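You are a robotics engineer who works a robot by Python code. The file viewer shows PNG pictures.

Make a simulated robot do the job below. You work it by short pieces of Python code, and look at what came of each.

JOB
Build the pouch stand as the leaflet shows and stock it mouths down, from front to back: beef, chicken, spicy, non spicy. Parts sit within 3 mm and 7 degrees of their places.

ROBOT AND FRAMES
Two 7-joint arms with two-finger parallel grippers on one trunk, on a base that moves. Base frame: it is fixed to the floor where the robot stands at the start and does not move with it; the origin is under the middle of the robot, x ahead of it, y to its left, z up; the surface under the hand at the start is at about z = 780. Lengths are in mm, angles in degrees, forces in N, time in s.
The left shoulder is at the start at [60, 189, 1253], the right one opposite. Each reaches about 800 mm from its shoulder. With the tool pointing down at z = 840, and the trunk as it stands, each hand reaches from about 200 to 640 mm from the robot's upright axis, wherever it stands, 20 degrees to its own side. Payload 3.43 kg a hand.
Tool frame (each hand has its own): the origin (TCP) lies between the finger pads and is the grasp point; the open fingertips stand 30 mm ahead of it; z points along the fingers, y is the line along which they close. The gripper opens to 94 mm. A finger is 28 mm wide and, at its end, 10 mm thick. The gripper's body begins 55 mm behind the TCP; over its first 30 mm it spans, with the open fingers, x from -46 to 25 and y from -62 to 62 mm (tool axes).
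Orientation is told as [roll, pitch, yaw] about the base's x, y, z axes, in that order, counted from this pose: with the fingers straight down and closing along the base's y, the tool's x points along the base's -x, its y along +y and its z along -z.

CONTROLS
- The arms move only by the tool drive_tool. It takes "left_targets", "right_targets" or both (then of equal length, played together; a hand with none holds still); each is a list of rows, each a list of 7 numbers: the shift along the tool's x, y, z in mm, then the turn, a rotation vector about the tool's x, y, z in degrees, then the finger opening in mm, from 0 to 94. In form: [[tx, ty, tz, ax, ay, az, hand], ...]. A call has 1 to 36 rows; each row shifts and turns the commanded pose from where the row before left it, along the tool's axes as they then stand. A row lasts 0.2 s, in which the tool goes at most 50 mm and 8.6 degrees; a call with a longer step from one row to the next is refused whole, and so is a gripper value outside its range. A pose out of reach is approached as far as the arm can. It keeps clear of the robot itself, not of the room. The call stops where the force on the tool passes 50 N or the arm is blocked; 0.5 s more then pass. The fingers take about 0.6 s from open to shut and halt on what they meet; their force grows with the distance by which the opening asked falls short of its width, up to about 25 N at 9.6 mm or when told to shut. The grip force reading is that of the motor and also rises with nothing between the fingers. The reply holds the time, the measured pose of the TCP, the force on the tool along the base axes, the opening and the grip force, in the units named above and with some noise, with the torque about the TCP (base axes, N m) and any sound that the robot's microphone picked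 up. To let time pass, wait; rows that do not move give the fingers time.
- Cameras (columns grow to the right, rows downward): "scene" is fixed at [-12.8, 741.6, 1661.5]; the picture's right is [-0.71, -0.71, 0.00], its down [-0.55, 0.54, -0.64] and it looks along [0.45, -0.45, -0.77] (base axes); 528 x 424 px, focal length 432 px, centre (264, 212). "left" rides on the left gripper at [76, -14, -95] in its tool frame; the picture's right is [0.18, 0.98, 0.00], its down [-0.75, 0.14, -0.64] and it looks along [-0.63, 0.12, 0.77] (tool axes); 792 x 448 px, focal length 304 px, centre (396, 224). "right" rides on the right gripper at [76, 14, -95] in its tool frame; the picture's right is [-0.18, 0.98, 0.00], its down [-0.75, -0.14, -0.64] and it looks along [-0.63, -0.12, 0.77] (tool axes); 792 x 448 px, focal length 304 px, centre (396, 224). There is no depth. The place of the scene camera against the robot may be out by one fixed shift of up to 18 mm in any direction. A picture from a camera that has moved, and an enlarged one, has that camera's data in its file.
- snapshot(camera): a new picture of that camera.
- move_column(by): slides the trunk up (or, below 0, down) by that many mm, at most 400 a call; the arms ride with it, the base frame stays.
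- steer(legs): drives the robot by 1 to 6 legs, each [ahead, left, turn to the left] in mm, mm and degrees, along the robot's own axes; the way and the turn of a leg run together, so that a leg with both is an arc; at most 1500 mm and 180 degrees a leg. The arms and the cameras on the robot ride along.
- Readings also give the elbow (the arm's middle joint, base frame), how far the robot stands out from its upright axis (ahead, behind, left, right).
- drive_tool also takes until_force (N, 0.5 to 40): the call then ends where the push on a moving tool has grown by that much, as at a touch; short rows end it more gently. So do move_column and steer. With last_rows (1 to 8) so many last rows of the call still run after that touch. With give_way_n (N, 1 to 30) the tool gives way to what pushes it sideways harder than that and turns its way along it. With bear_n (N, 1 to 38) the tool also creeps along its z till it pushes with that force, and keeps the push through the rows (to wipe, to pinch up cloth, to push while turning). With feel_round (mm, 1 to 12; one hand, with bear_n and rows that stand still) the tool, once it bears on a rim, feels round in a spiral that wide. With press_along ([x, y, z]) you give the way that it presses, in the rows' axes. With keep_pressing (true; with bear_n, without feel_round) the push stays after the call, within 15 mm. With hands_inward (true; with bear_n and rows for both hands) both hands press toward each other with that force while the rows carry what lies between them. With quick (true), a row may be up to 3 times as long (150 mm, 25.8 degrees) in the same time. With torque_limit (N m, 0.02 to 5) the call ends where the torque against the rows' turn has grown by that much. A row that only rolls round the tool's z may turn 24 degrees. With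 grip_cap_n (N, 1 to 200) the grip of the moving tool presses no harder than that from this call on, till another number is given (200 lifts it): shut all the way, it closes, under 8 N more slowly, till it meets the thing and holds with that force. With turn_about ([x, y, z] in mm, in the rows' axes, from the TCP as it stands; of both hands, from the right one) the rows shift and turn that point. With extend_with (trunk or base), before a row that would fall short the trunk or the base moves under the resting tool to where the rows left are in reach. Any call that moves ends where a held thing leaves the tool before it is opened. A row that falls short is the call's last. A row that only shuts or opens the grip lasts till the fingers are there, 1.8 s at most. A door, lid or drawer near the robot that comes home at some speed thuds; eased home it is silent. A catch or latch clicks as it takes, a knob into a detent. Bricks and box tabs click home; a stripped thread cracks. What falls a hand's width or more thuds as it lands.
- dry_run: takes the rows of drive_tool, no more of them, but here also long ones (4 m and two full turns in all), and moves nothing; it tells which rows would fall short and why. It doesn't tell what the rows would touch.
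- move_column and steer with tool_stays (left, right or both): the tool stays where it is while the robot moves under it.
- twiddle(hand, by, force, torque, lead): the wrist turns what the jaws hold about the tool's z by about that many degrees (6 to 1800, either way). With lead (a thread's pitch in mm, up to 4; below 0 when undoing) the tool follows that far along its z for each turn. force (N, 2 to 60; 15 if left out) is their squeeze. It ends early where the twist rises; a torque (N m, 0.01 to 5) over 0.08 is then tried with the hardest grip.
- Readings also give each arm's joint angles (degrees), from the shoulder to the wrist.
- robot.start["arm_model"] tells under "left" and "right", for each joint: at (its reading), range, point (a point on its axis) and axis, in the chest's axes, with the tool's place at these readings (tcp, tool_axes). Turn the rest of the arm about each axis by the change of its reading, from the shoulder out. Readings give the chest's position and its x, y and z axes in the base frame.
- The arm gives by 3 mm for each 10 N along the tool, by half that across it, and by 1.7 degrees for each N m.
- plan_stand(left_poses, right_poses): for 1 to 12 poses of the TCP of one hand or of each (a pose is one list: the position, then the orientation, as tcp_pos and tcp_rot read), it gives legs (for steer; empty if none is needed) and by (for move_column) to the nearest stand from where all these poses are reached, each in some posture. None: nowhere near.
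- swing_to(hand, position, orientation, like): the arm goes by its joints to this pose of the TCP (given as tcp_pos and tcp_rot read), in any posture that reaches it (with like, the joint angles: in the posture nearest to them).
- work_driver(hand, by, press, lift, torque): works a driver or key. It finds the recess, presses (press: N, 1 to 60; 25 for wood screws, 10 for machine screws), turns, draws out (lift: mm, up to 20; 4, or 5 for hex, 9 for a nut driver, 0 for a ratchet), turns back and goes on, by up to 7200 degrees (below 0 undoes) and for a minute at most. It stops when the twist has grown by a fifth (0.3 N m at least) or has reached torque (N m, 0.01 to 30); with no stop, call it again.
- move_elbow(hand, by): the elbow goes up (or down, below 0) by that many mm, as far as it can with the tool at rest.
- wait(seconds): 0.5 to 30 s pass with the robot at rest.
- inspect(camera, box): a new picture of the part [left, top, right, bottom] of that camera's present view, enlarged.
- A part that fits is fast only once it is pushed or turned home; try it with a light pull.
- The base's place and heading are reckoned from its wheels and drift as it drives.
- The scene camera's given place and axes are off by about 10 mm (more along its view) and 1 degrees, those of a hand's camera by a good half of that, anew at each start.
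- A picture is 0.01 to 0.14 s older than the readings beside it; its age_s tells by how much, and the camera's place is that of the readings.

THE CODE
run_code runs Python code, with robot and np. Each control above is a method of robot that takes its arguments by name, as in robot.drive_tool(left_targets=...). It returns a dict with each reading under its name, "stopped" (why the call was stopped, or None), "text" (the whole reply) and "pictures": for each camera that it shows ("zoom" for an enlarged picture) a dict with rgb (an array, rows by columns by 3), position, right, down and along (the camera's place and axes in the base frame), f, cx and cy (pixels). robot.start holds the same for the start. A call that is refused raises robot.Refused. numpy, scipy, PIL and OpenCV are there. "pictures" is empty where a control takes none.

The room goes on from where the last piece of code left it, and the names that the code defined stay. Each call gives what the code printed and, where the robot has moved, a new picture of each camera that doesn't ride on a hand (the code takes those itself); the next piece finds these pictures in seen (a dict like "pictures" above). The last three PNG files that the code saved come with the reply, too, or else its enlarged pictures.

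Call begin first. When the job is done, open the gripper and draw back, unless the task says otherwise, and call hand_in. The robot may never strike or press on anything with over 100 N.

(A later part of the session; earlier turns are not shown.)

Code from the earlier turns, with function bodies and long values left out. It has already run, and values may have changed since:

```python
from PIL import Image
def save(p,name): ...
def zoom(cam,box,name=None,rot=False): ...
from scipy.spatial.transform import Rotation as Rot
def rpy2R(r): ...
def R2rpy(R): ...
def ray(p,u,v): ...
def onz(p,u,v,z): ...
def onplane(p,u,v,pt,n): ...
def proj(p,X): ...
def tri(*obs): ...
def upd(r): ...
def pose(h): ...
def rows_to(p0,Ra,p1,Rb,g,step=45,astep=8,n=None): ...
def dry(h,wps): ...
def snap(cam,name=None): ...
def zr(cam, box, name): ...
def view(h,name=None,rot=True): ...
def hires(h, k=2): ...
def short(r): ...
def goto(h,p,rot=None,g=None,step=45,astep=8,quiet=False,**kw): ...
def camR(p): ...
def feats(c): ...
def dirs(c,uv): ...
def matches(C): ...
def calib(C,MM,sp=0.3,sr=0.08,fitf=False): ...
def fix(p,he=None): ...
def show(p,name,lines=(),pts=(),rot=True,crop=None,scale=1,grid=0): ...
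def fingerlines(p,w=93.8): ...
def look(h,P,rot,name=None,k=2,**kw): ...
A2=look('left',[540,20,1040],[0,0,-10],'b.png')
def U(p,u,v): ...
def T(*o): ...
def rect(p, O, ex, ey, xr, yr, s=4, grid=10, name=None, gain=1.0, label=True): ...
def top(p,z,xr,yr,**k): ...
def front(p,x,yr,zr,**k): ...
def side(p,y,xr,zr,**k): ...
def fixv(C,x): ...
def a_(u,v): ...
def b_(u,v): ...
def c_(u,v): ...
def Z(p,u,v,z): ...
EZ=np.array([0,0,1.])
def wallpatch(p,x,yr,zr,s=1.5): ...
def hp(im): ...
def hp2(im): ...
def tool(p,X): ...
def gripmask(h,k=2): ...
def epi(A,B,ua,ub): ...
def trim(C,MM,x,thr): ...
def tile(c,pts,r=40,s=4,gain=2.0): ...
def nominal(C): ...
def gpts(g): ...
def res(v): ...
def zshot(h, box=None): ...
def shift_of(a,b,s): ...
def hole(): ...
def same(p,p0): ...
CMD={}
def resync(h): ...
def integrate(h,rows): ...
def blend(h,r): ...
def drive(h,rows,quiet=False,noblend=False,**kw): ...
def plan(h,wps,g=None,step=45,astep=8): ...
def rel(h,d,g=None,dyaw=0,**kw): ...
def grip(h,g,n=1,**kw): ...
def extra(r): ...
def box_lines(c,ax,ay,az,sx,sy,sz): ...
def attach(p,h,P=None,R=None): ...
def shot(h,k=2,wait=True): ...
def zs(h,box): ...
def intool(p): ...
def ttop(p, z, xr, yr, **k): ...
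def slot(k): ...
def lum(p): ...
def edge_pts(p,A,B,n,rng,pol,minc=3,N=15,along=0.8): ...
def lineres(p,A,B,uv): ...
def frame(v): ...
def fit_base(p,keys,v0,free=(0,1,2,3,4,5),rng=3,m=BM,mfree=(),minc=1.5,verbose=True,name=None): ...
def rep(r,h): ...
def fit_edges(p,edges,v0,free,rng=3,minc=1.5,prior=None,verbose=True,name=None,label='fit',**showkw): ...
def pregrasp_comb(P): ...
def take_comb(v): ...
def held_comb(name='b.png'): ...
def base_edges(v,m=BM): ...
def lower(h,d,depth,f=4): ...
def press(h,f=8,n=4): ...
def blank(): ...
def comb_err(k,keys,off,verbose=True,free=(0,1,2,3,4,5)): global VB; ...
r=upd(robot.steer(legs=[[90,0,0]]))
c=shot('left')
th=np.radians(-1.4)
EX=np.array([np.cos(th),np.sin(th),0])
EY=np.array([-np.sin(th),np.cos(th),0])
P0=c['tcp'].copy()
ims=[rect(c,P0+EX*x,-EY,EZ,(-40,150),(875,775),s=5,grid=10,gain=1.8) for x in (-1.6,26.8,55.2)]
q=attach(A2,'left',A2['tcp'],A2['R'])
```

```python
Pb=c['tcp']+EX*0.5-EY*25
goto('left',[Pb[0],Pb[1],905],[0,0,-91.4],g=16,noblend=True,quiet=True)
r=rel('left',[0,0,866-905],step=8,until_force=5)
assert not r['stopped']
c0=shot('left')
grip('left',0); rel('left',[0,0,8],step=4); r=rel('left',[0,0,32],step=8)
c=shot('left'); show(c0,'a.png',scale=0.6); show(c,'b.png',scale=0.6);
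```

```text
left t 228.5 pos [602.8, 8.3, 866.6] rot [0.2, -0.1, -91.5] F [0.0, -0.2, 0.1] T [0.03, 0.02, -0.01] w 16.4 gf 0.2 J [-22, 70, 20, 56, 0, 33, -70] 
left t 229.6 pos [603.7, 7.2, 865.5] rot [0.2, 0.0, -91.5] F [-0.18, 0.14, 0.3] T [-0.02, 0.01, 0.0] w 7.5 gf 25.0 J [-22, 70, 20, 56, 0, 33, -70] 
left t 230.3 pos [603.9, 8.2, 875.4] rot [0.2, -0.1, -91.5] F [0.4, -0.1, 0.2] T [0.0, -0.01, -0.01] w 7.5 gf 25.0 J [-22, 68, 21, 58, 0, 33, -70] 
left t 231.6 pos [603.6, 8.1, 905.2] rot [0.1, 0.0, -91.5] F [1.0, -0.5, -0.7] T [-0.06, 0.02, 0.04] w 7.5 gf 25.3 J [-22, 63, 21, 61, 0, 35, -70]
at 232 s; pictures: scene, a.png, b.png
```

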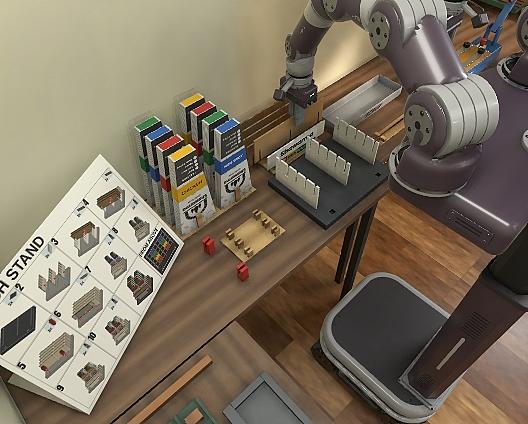

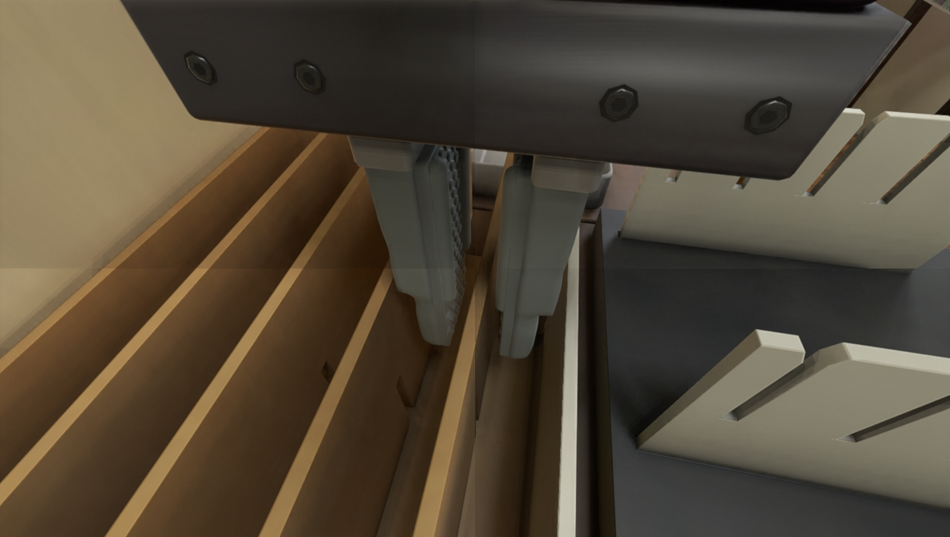

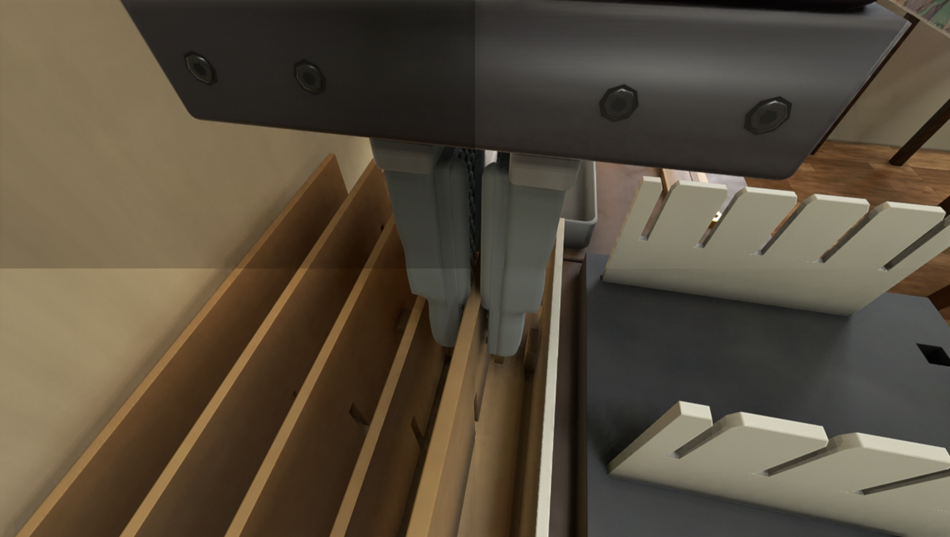

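```python
rel('left',[0,0,70],step=20,quiet=True)
def notch(i): return np.array([465.3,33.3,0])+EX*31*(i-3)
P=notch(5)-EY*25
goto('left',[P[0],P[1],975],[0,0,-91.4],step=25)
c=shot('left'); show(c,'a.png')
def tface(p,y,xr,zr,**k):
    R=p['R']; return rect(p,p['tcp']+R[:,1]*y,-R[:,0],R[:,2],xr,zr,**k)
p=zs('left',[340,250,460,448]); 
a=tface(p,-1.75,(-65,15),(-5,90),s=7,grid=5,gain=1.6); b=ttop(p,p['tcp'][2]-2,(-70,25),(-15,15),s=7,grid=5,gain=1.3); d=ttop(p,p['tcp'][2]-82,(-70,25),(-15,15),s=7,grid=5,gain=1.6)
Image.fromarray(np.hstack([a,b,d])).save('b.png')
```

```text
left t 234.5 pos [526.0, 7.0, 976.1] rot [0.2, -0.1, -91.5] F [0.0, 0.9, -1.0] T [-0.02, -0.03, -0.02] w 7.5 gf 25.4 J [-26, 39, 30, 84, 0, 27, -66]
at 235 s; pictures: scene, a.png, b.png
```

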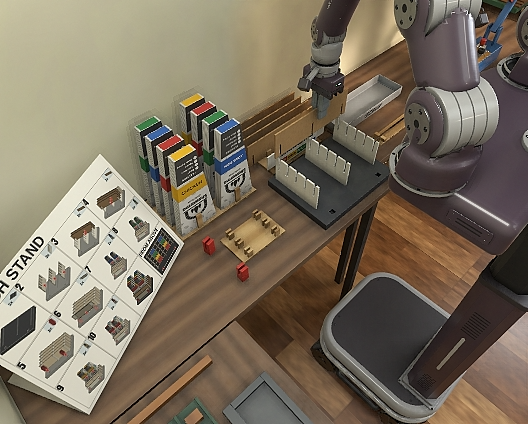

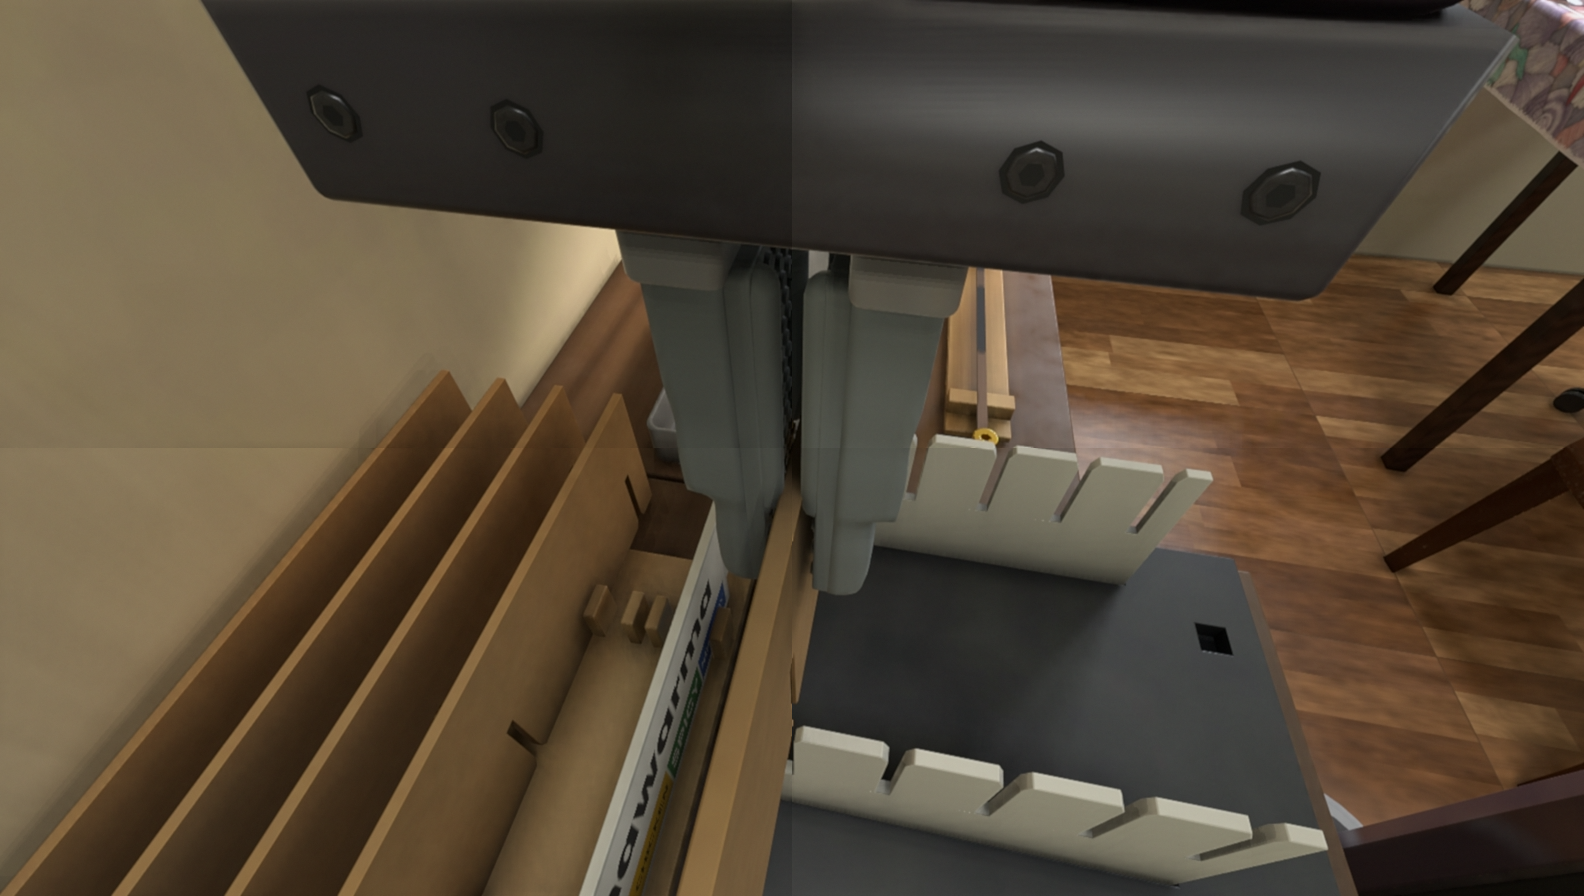

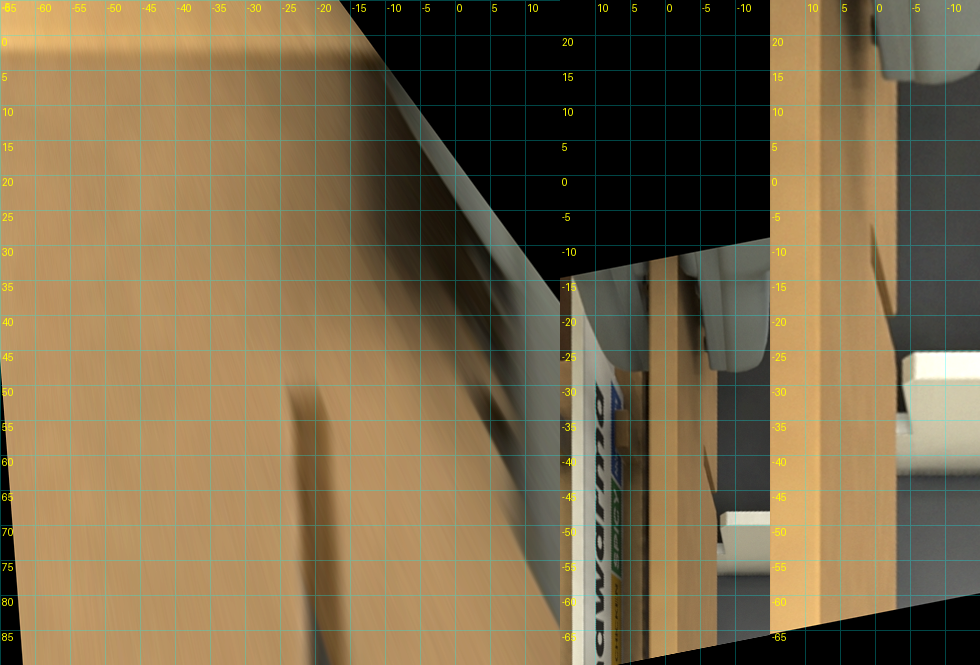

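```python
def comb_edges(teeth,side=1):
    E=[]
    for a,b in teeth:
        E+=[((a+1,-2*side,0),(b-1,-2*side,0),(0,side,0),1),((a+1,2*side,0),(b-1,2*side,0),(0,side,0),-1),((a,-1.2,0),(a,1.2,0),(1,0,0),1),((b,-1.2,0),(b,1.2,0),(1,0,0),-1)]
    return E
TEETH=[(-75,-65.9),(-58.1,-34.9),(-27.1,-3.9),(3.9,27.1),(34.9,58.1),(65.9,75)]
vm=fit_edges(c,comb_edges(TEETH[:5]),[465.3,33.3,879,-1.4],(0,1,2,3),rng=3,label='mid')
vr=fit_edges(c,comb_edges(TEETH[:4]),[462.4,-84.7,vm[2],-1.4],(0,1,2,3),rng=3,label='right')
def wl(v,E):
    o,R=frame(v); return [np.array([o+R@np.array(e[0],float),o+R@np.array(e[1],float)]) for e in E]
show(c,'a.png',wl(vm,comb_edges(TEETH[:5]))+wl(vr,comb_edges(TEETH[:4])),crop=[740,400,1360,896],scale=2);
```

```text
mid [463.95  31.77 880.01  -1.25   0.     0.  ] 0:3/0.2 1:3/-0.2 2:3/1.0 3:3/-0.2 4:5/0.2 5:5/-0.2 6:3/2.9 7:3/-0.0 8:5/0.2 9:5/-0.2 10:3/2.5 11:3/-0.0 12:5/0.2 13:5/-0.2 14:3/-0.4 15:3/0.2 16:5/0.2 17:5/-0.3 18:3/-2.4 19:3/-0.0
right [460.31 -85.46 880.06  -1.18   0.     0.  ] 0:3/0.2 1:3/-0.1 2:3/0.8 3:3/-0.2 4:5/0.1 5:5/-0.1 6:3/2.0 7:3/-0.2 8:5/0.2 9:5/-0.1 10:3/2.0 11:3/-0.1 12:5/0.5 13:5/-0.3 14:3/0.7 15:3/-0.1
at 235 s; pictures: a.png
```

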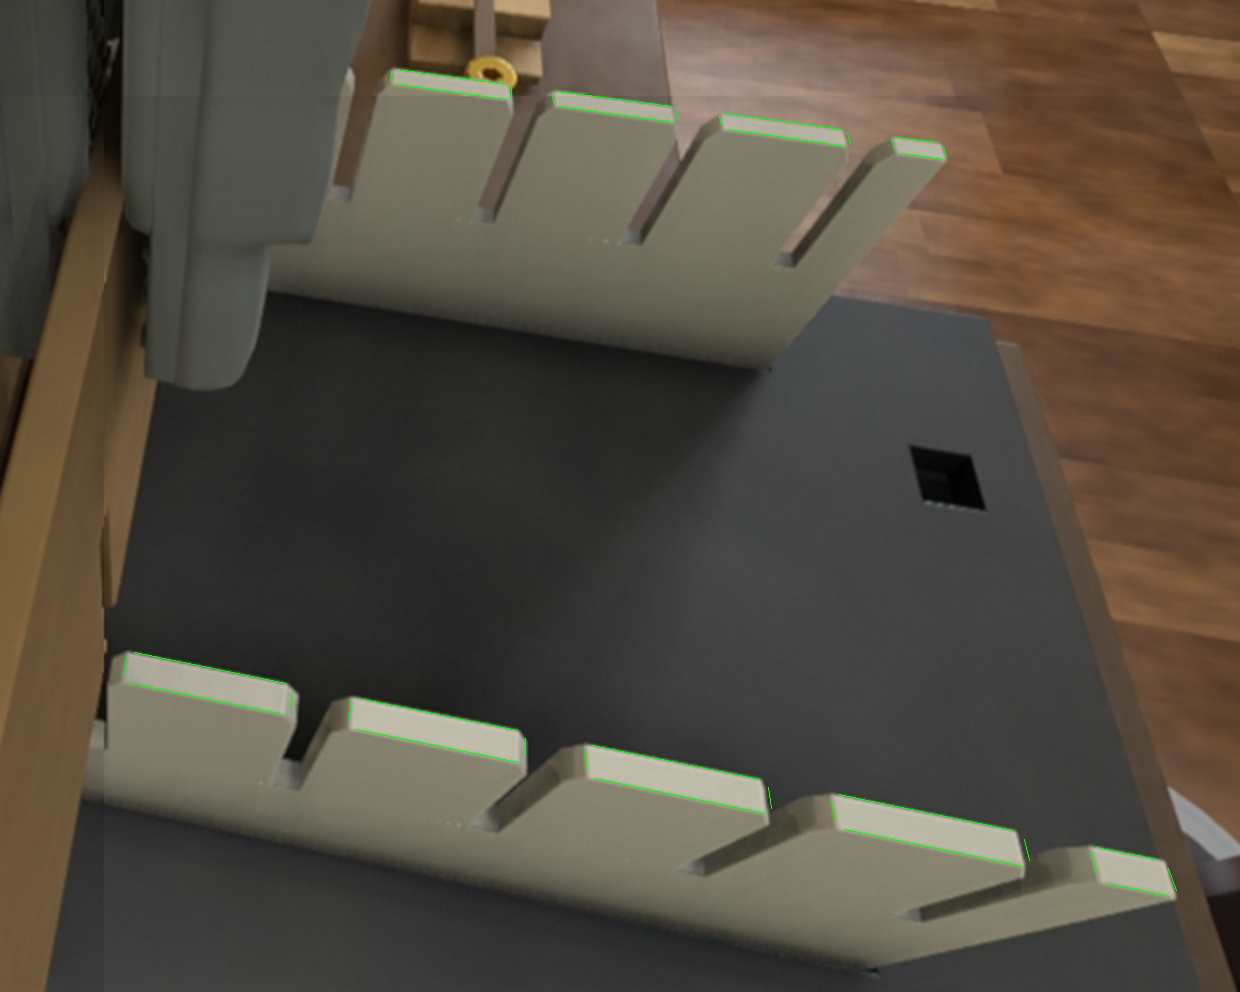

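```python
TEETH=[(-75,-66.3),(-57.7,-35.3),(-26.7,-4.3),(4.3,26.7),(35.3,57.7),(66.3,75)]
VM=np.array([464.3,31.8,880,-1.3])
def board_err(i,off,h='left',name=None):
    global VM
    c=shot(h); te=TEETH[:i]
    vm=fit_edges(c,comb_edges(te),VM[:4],(0,1,2,3) if i>2 else (0,1),rng=2.5,label='mid',verbose=False); VM=vm
    o,R=frame(vm); vr=fit_edges(c,comb_edges(TEETH[:max(1,i-1)]),[*(o-118*EY),vm[3]],(0,1),rng=2.5,verbose=False)
    tgt=o+R[:,0]*31*(i-3); d=tgt-(c['tcp']+c['R']@np.array(off[:3]))
    yl=np.degrees(np.arctan2(-(vm[0]-vr[0]),vm[1]-vr[1]))
    with np.printoptions(precision=2): print('mid',vm[:4],'right',vr[:3],'line yaw %.2f'%yl,'err',d,'cmd',c['tcp'],R2rpy(c['R']))
    if name: show(c,name,wl(vm,comb_edges(te))+wl(vr,comb_edges(TEETH[:max(1,i-1)])),crop=[600,380,1500,896],scale=1.2)
    return d,yl,c
OFFB=[24.0,-0.8,82]
d,yl,c=board_err(5,OFFB)
rel('left',[d[0],d[1],d[2]+4],dyaw=-91.55-R2rpy(c['R'])[2],step=8,quiet=True)
d,yl,c=board_err(5,OFFB,name='a.png')
zoom('scene',[255,95,385,200],'b.png');
```

```text
mid [464.28  31.8  880.25  -1.25] right [460.59 -85.4  880.25] line yaw -1.80 err [ -0.13  -0.36 -12.93] cmd [526.56   6.83 975.18] [  0.03  -0.02 -91.42]
mid [464.35  32.37 879.51  -1.37] right [460.41 -84.86 879.51] line yaw -1.92 err [ 0.01  0.44 -4.74] cmd [526.42   6.47 966.26] [  0.03  -0.02 -91.55]
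at 237 s; pictures: scene, a.png, b.png
```

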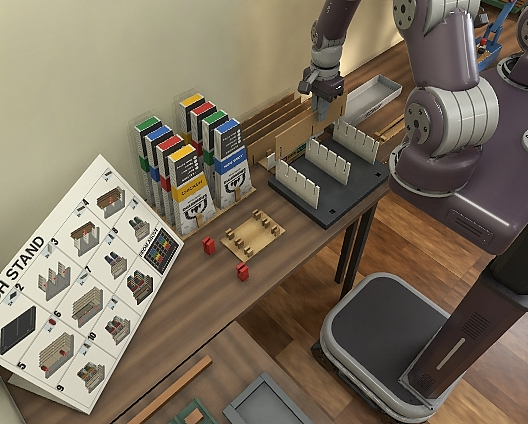

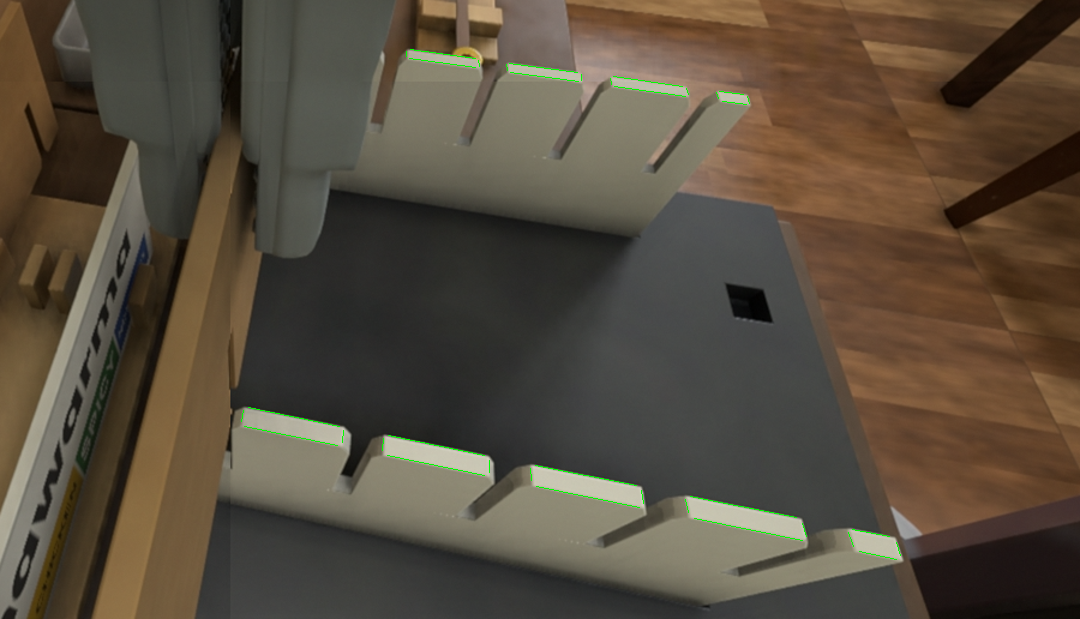

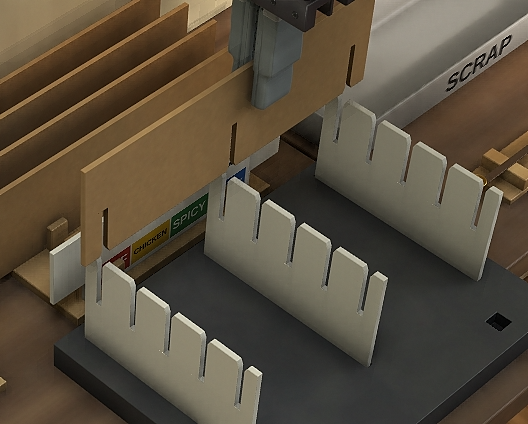

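```python
z0=CMD['left']['p'][2]+d[2]
rel('left',[d[0],d[1],-2],dyaw=-0.15,quiet=True)
r=rel('left',[0,0,z0-34-CMD['left']['p'][2]],step=4,until_force=4)
print('sunk',z0-r['left_tcp_pos'][2])
if not r['stopped']:
    r=rel('left',[0,0,-50],step=2,until_force=5); print('sunk',z0-r['left_tcp_pos'][2])
r=upd(robot.wait(seconds=0.5)); rep(r,'left')
zoom('scene',[255,95,385,200],'b.png');
```

```text
left t 239.6 pos [527.1, 6.1, 927.5] rot [0.2, -0.1, -91.5] F [-0.2, -0.3, -1.7] T [-0.01, 0.01, -0.02] w 7.5 gf 24.9 J [-26, 47, 31, 79, 0, 23, -66] 
sunk 34.02027993721788
(resync)
left t 245.0 pos [526.9, 6.8, 881.3] rot [0.2, 0.0, -91.4] F [-1.5, 0.9, -0.4] T [0.03, -0.03, 0.08] w 7.5 gf 25.3 J [-26, 54, 31, 74, 0, 20, -66] STOP stopped in row 25 (left hand): the force on the tool changed by as much as was asked; the 
sunk 80.22027993721792
left t 245.6 pos [526.8, 6.8, 881.3] rot [0.2, 0.0, -91.4] F [-1.27, -0.11, -0.04] T [0.04, 0.01, 0.01] w 7.5 gf 24.9 J [-26, 54, 31, 74, 0, 20, -66]
at 246 s; pictures: scene, b.png
```

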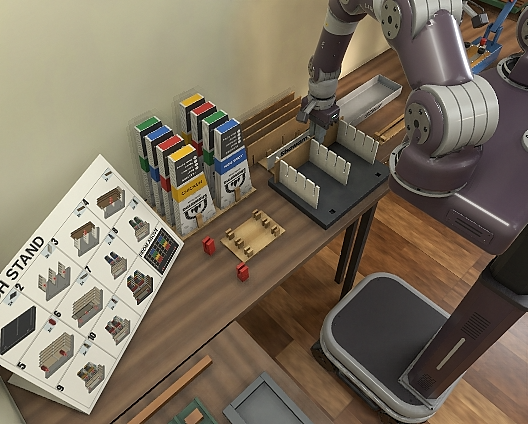

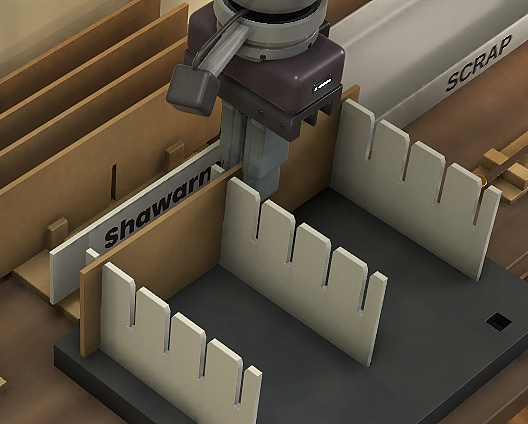

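```python
press('left',f=6); grip('left',16); rel('left',[0,0,45],step=12,quiet=True); rel('left',[0,0,10],quiet=True)
def board_top_edges(): return [((-60,2,0),(10,2,0),(0,1,0),-1),((-60,-2,0),(10,-2,0),(0,1,0),1)]
def pregrasp_board(x,name='b.png'):
    P=np.array([x,32.8-(x-604)*0.0244,0])-EY*25
    goto('left',[P[0],P[1],935],[0,0,-91.4],g=16,quiet=True); goto('left',[P[0],P[1],910],[0,0,-91.4],g=16,step=15)
    c=shot('left'); v=fit_edges(c,board_top_edges(),[P[0],P[1],864,-91.4],(0,3),rng=2.5,label='board')
    with np.printoptions(precision=2): print(c['tcp'],R2rpy(c['R']))
    ttop(c,864,(-70,40),(-35,65),s=6,grid=5,name=name,gain=1.3); return v,c
v,c=pregrasp_board(633.2)
```

```text
left t 247.3 pos [526.9, 6.5, 881.2] rot [0.2, 0.0, -91.4] F [-2.21, 0.66, 7.46] T [0.04, -0.01, 0.03] w 7.5 gf 25.1 J [-26, 54, 31, 74, 0, 20, -66] 
left t 248.4 pos [527.2, 6.6, 881.2] rot [0.1, 0.0, -91.4] F [-0.93, -0.01, 1.0] T [0.03, -0.04, 0.0] w 15.6 gf 0.0 J [-26, 54, 31, 74, 0, 20, -66] 
left t 252.2 pos [632.4, 7.1, 909.4] rot [-0.1, 0.0, -91.5] F [-0.9, 0.0, -0.1] T [-0.04, -0.02, 0.05] w 15.6 gf 0.1 J [-20, 68, 17, 53, 0, 41, -71] 
board [632.02   7.09 864.   -91.45   0.     0.  ] 0:15/-0.1 1:11/0.1
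[632.53   7.1  909.8 ] [ -0.03   0.   -91.43]
at 253 s; pictures: scene, b.png
```

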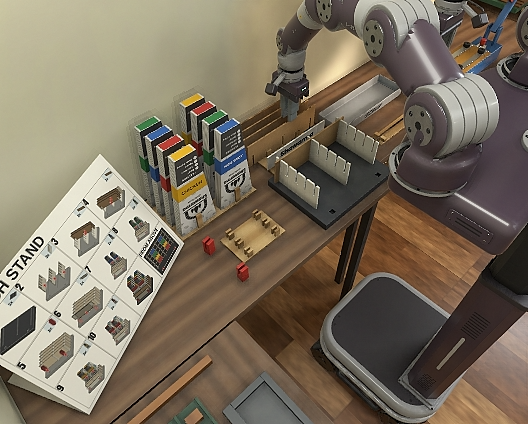

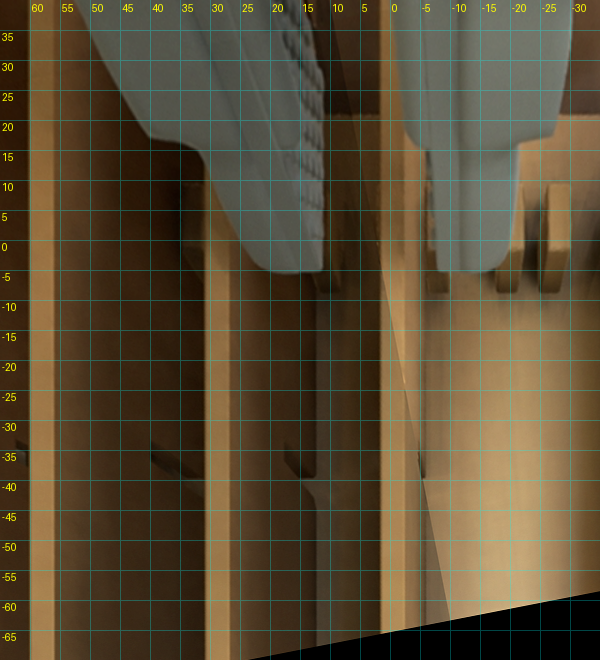

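```python
def take_board(v):
    goto('left',[v[0],v[1],903],[0,0,v[3]],noblend=True,quiet=True)
    r=rel('left',[0,0,866-903],step=8,until_force=5); assert not r['stopped']
    grip('left',0); r=rel('left',[0,0,8],step=4,quiet=True); r=rel('left',[0,0,32],step=8); assert 6<r['left_gripper_width']<9
    rel('left',[0,0,70],step=20,quiet=True)
def held_board(name='b.png'):
    p=zs('left',[340,250,460,448])
    b=ttop(p,p['tcp'][2]-2,(-70,10),(-10,10),s=11,grid=5,gain=1.3); d=ttop(p,p['tcp'][2]-82,(-70,10),(-15,10),s=11,grid=5,gain=1.6)
    Image.fromarray(np.hstack([b,d])).save(name)
take_board(v)
P=notch(4)-EY*24+np.array([0,-1.2,0]); goto('left',[P[0],P[1],975],[0,0,-91.7],step=25)
d,yl,c=board_err(4,OFFB,name='a.png'); held_board()
```

```text
left t 255.3 pos [632.0, 7.7, 865.6] rot [-0.1, 0.0, -91.5] F [-0.9, -0.4, 0.0] T [-0.02, 0.01, 0.0] w 15.6 gf 0.0 J [-21, 76, 16, 48, 0, 40, -71] 
left t 256.2 pos [631.5, 7.8, 865.3] rot [-0.2, 0.0, -91.4] F [0.34, 0.06, 0.61] T [-0.02, 0.02, 0.01] w 7.7 gf 24.7 J [-21, 76, 16, 48, 0, 40, -71] 
left t 258.1 pos [631.9, 7.9, 905.9] rot [-0.2, 0.0, -91.5] F [1.2, 0.9, -0.4] T [-0.01, 0.05, 0.03] w 7.7 gf 24.8 J [-21, 69, 17, 53, 0, 41, -71] 
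left t 261.0 pos [494.5, 7.4, 975.4] rot [-0.2, -0.3, -91.9] F [0.2, 0.3, -0.8] T [-0.02, 0.01, 0.0] w 7.7 gf 24.6 J [-27, 35, 33, 89, 1, 23, -65] 
mid [465.75  31.62 880.01  -1.18] right [463.38 -85.2  880.01] line yaw -1.16 err [  1.48  -0.29 -13.06] cmd [495.4    7.36 975.1 ] [ -0.05  -0.07 -91.75]
at 261 s; pictures: scene, a.png, b.png
```

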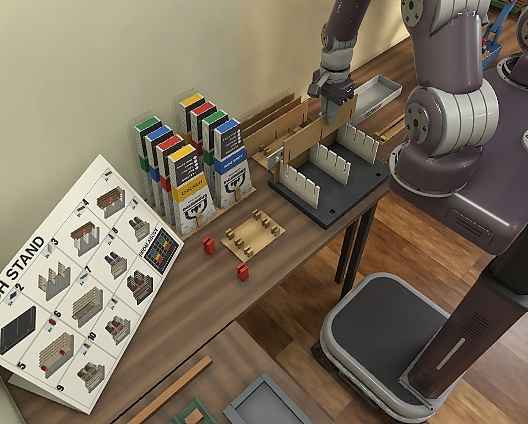

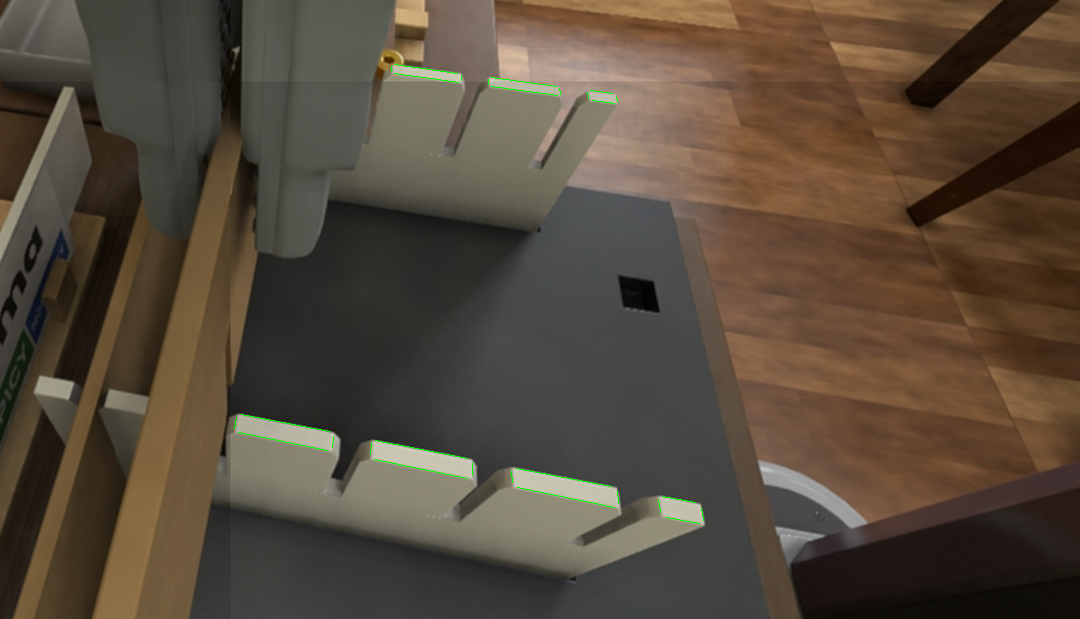

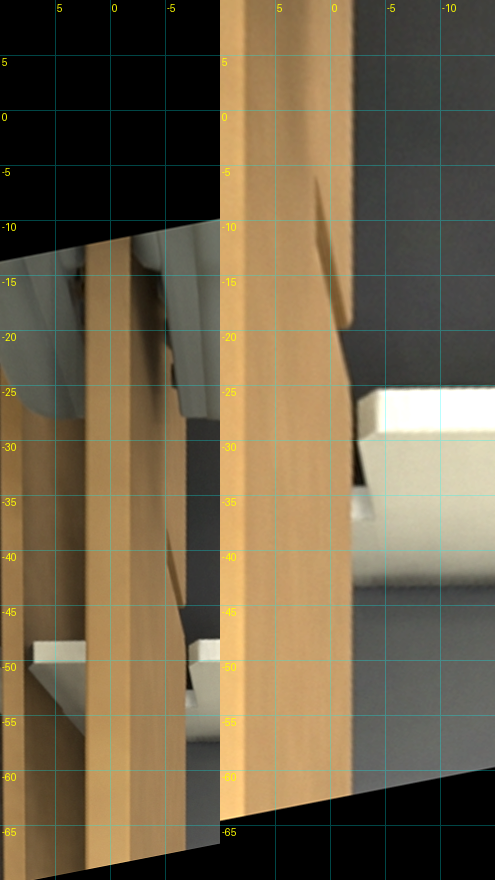

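```python
def put_board(i,off,d,yl,c,h='left'):
    rel(h,[d[0],d[1],d[2]+4],dyaw=0.7*(yl-90-R2rpy(c['R'])[2]),step=8,quiet=True)
    d,yl,c=board_err(i,off,h)
    assert np.abs(d[:2]).max()<1.6
    z0=CMD[h]['p'][2]+d[2]
    rel(h,[d[0],d[1],-2],dyaw=0.5*(yl-90-R2rpy(c['R'])[2]),quiet=True)
    r=rel(h,[0,0,z0-34-CMD[h]['p'][2]],step=4,until_force=4)
    if not r['stopped']: r=rel(h,[0,0,-50],step=2,until_force=5)
    s=z0-r[h+'_tcp_pos'][2]; print('sunk %.1f'%s); return s
OFFB=[24.1,0.0,82]; d[0]-=0.8
s=put_board(4,OFFB,d,yl,c)
if s>78:
    press('left',f=6); grip('left',16); rel('left',[0,0,45],step=12,quiet=True); rel('left',[0,0,10],quiet=True)
    v,c=pregrasp_board(662)
zoom('scene',[255,95,385,200],'a.png');
```

```text
mid [465.34  31.59 880.1   -1.3 ] right [462.76 -85.34 880.1 ] line yaw -1.26 err [-0.24 -0.17 -3.9 ] cmd [496.08   7.07 966.04] [ -0.05  -0.07 -91.34]
left t 265.6 pos [496.8, 7.2, 928.5] rot [-0.2, -0.3, -91.4] F [0.2, 0.6, -0.4] T [0.01, 0.01, 0.0] w 7.7 gf 24.9 J [-27, 42, 35, 84, 1, 19, -65] 
(resync)
left t 271.2 pos [496.1, 7.6, 882.1] rot [-0.4, 0.1, -91.4] F [-0.9, -0.1, -0.1] T [0.01, 0.01, -0.01] w 7.7 gf 24.6 J [-28, 50, 35, 79, 0, 16, -64] STOP stopped in row 25 (left hand): the force on the tool changed by as much as was asked; the 
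sunk 80.0
left t 272.9 pos [496.1, 7.1, 882.1] rot [0.0, 0.0, -91.4] F [-1.02, 0.04, 7.75] T [0.17, 0.01, 0.03] w 7.7 gf 25.4 J [-28, 50, 35, 79, 0, 16, -64] 
left t 273.9 pos [496.0, 7.1, 880.9] rot [-0.1, 0.0, -91.4] F [-0.89, 0.51, 1.02] T [-0.03, 0.01, 0.02] w 15.8 gf 0.0 J [-28, 50, 35, 79, 0, 16, -64] 
left t 278.0 pos [660.2, 6.0, 909.7] rot [0.1, -0.1, -91.4] F [0.6, -0.3, -0.7] T [0.02, 0.02, 0.01] w 15.8 gf 0.0 J [-20, 76, 12, 44, 0, 48, -72] 
board [660.68   6.39 864.   -91.43   0.     0.  ] 0:15/0.0 1:12/0.0
[660.99   6.26 909.9 ] [  0.03  -0.03 -91.4 ]
at 279 s; pictures: scene, b.png, a.png
```

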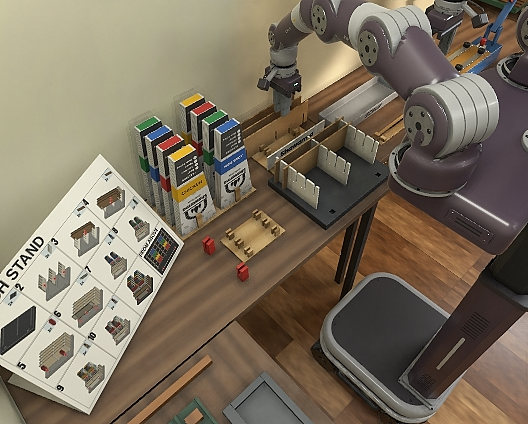

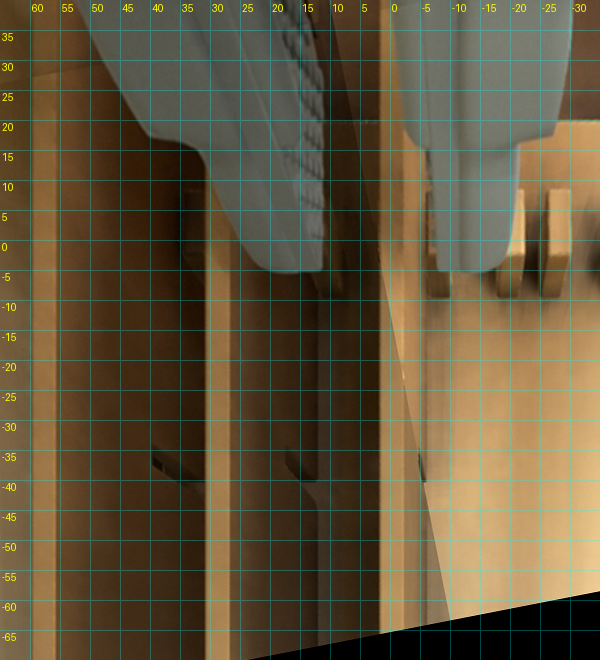

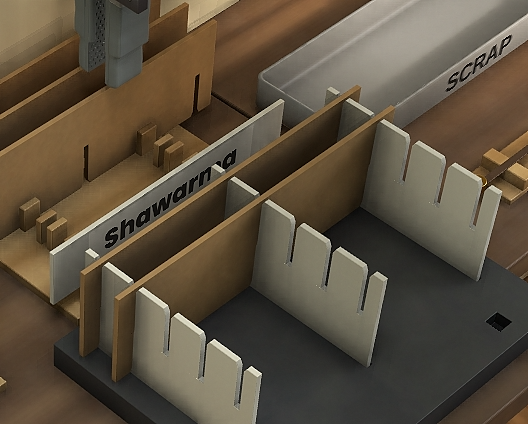

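```python
def take_board(v):
    goto('left',[v[0],v[1],903],[0,0,v[3]],noblend=True,quiet=True)
    r=rel('left',[0,0,866-903],step=8,until_force=5); assert not r['stopped']
    grip('left',0); r=rel('left',[0,0,8],step=4,quiet=True); r=rel('left',[0,0,32],step=8); assert 6<r['left_gripper_width']<9
    rel('left',[625-v[0],0,70],step=20,quiet=True)
take_board(v)
P=notch(3)-EY*24+np.array([0,-1.2,0]); goto('left',[P[0],P[1],975],[0,0,-91.4],step=25)
d,yl,c=board_err(3,OFFB,name='a.png'); held_board()
```

```text
left t 281.2 pos [662.5, 6.0, 865.6] rot [0.1, -0.1, -91.4] F [-0.5, 0.2, 0.0] T [0.02, 0.0, -0.03] w 15.8 gf 0.1 J [-20, 85, 9, 37, 0, 48, -72] 
left t 281.9 pos [662.1, 5.8, 865.6] rot [0.1, -0.1, -91.5] F [0.0, -0.07, 0.11] T [-0.07, -0.03, -0.01] w 7.5 gf 25.2 J [-20, 85, 9, 37, 0, 48, -72] 
left t 283.8 pos [660.1, 5.0, 906.7] rot [0.2, -0.1, -91.5] F [-0.7, -0.3, -0.3] T [0.01, 0.04, 0.01] w 7.5 gf 24.5 J [-20, 76, 12, 44, 0, 48, -72] 
left t 287.0 pos [464.0, 9.5, 973.9] rot [0.2, 0.0, -91.6] F [0.4, 0.3, 0.1] T [0.0, -0.01, 0.01] w 7.5 gf 24.8 J [-30, 30, 37, 94, 0, 19, -62] 
mid [465.06  32.14 879.98  -1.44] right [462.17 -85.19 879.98] line yaw -1.41 err [ -0.16  -0.41 -12.75] cmd [464.54   8.46 974.73] [  0.05  -0.   -91.45]
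at 287 s; pictures: scene, a.png, b.png
```

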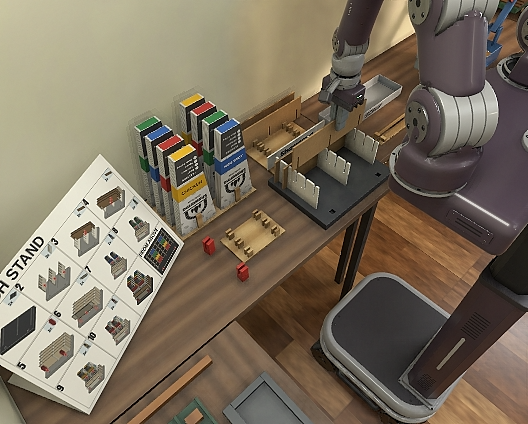

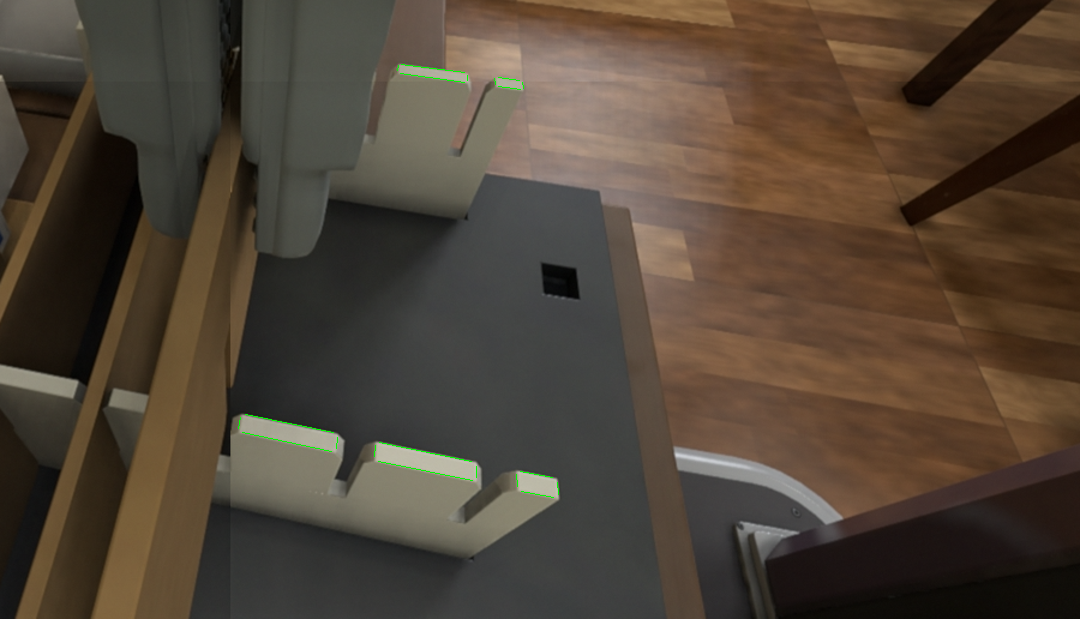

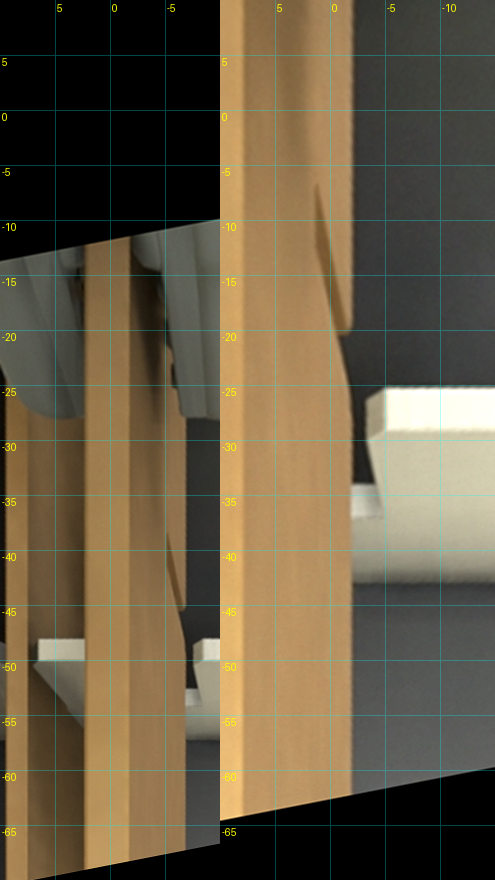

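```python
OFFB=[24.6,0.0,82]; d[0]-=0.0; d[1]-=0.5
s=put_board(3,OFFB,d,yl,c)
if s>78:
    press('left',f=6); grip('left',16); rel('left',[0,0,45],step=12,quiet=True); rel('left',[0,0,30],quiet=True)
zoom('scene',[255,95,385,200],'a.png');
```

```text
mid [464.94  33.21 880.14  -1.44] right [462.16 -84.17 880.14] line yaw -1.36 err [-0.12  1.07 -3.83] cmd [464.38   7.55 965.98] [  0.05  -0.   -91.42]
left t 291.4 pos [463.9, 8.4, 927.1] rot [0.1, 0.0, -91.5] F [0.0, 0.3, -0.5] T [0.0, 0.03, -0.01] w 7.5 gf 24.9 J [-30, 38, 39, 89, 0, 14, -62] 
(resync)
left t 296.9 pos [464.5, 7.3, 881.6] rot [0.1, -0.1, -91.5] F [-0.4, 0.4, -1.0] T [0.01, -0.01, 0.04] w 7.5 gf 24.9 J [-30, 46, 40, 83, 0, 11, -62] STOP stopped in row 25 (left hand): the force on the tool changed by as much as was asked; the 
sunk 80.5
left t 298.7 pos [464.5, 6.9, 881.5] rot [0.2, 0.0, -91.5] F [-2.09, 0.91, 7.43] T [0.08, 0.01, 0.02] w 7.5 gf 24.9 J [-30, 46, 40, 83, 0, 11, -62] 
left t 299.9 pos [464.8, 7.2, 880.6] rot [0.1, 0.0, -91.5] F [-0.42, 0.39, 0.94] T [-0.03, -0.01, 0.0] w 15.7 gf 0.0 J [-30, 46, 40, 83, 0, 11, -62]
at 302 s; pictures: scene, a.png
```

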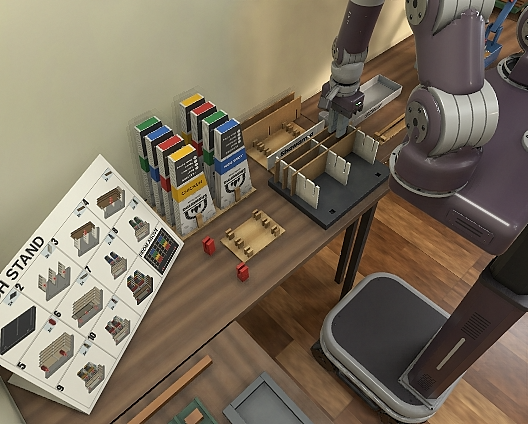

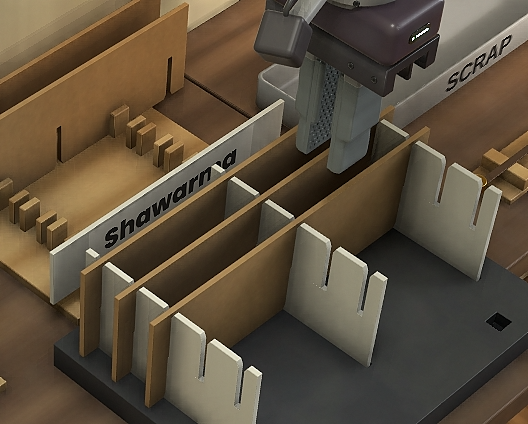

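```python
goto('left',[470,150,990],[0,0,-91.4],g=16)
S=robot.snapshot(camera='scene')['pictures']['scene']
P=CMD['left']['p']; uv=proj(S,np.array([P+[0,0,-40],P+[0,0,300]])); print(uv)
u0,v0=uv.mean(0); p=zoom('scene',[u0-100,max(0,v0-85),u0+100,max(0,v0-85)+170])
al=np.array(p['along']); d=P-p['position']; d[2]=0; d/=np.linalg.norm(d); e=np.cross(d,EZ)
rect(p,P,e,EZ,(-130,130),(330,-50),s=2.6,grid=20,name='a.png',gain=1.2); Image.fromarray(p['rgb']).save('b.png'); print(d)
```

```text
left t 303.2 pos [468.8, 152.2, 988.2] rot [0.1, -0.1, -91.5] F [0.3, 0.1, 0.8] T [0.02, 0.01, -0.03] w 15.7 gf 0.1 J [-6, 22, 40, 103, 1, 15, -86] 
[[296.3 157.4]
 [307.2  17.2]]
[ 0.6 -0.8  0. ]
at 303 s; pictures: scene, a.png, b.png
```

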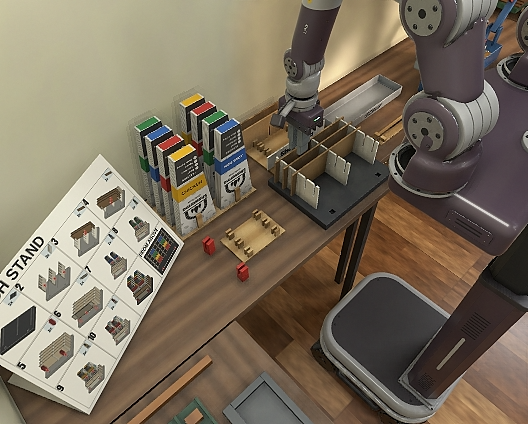

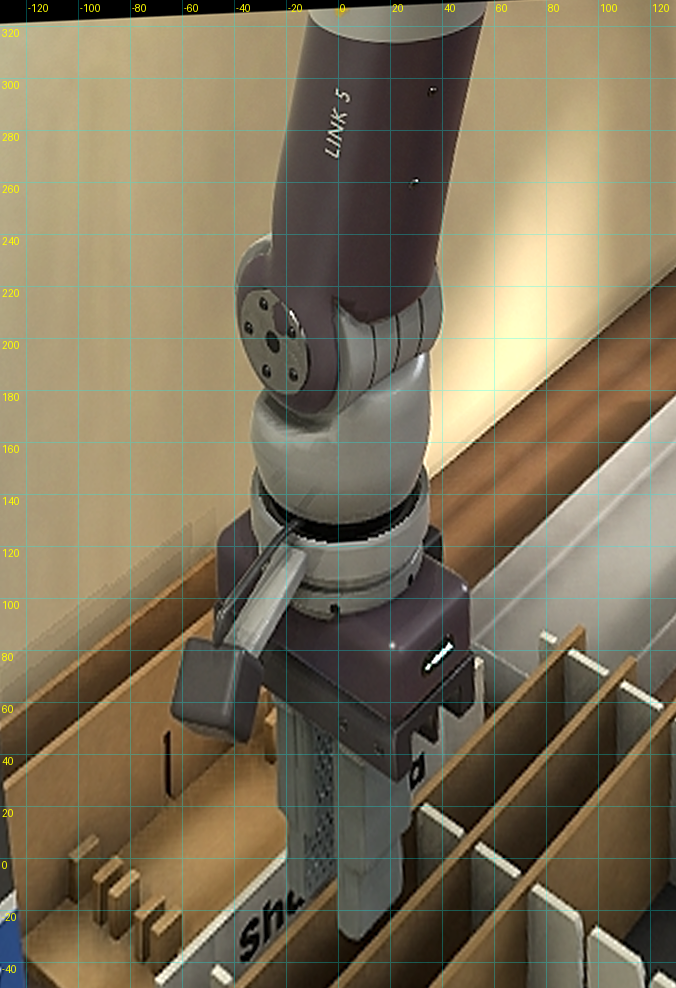

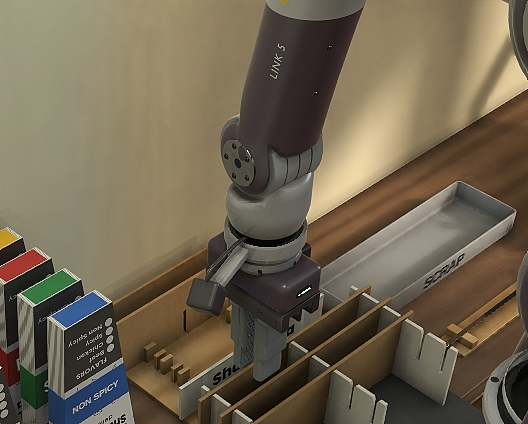

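```python
def tilted(t,yaw=-91.4): return Rot.from_rotvec(-t*EY,degrees=True).as_matrix()@rpy2R([0,0,yaw])
Rt=tilted(22); print(Rt[:,2])
dry('left',[([600,40,960],tilted(10)),([690,30,950],Rt),([735,30,950],Rt)])
goto('left',[600,40,965],tilted(10),g=24); goto('left',[690,30,950],Rt,step=20)
r=rel('left',EX*42,step=1.5,until_force=2)
zoom('scene',[225,50,345,150],'a.png')
print(CMD['left']['p'])
r2=rel('left',-EX*25,step=10)
```

```text
[ 0.4 -0.  -0.9]
every row is in reach
left t 304.6 pos [599.2, 39.6, 967.0] rot [10.2, 0.2, -91.3] F [0.8, 0.4, 0.7] T [0.02, 0.02, 0.01] w 23.8 gf 0.0 J [-20, 43, 31, 75, -9, 21, -64] 
left t 306.2 pos [690.6, 31.4, 949.5] rot [21.9, 0.0, -91.4] F [-0.1, 0.3, -0.3] T [0.0, 0.01, -0.01] w 23.8 gf 0.0 J [-18, 56, 28, 58, -21, 18, -54] 
(resync)
left t 310.3 pos [713.5, 30.5, 948.6] rot [21.9, 0.0, -91.4] F [-1.2, -0.8, 0.4] T [-0.03, 0.02, -0.01] w 23.3 gf 0.0 J [-18, 61, 23, 54, -16, 22, -59] STOP stopped in row 18 (left hand): the force on the tool changed by as much as was asked; the 
[713.5  30.5 948.6]
left t 311.2 pos [689.3, 29.8, 949.5] rot [22.2, 0.0, -91.5] F [-0.1, -0.1, -0.2] T [0.01, -0.03, 0.0] w 23.3 gf 0.1 J [-19, 55, 28, 59, -22, 18, -53]
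at 311 s; pictures: scene, a.png
```

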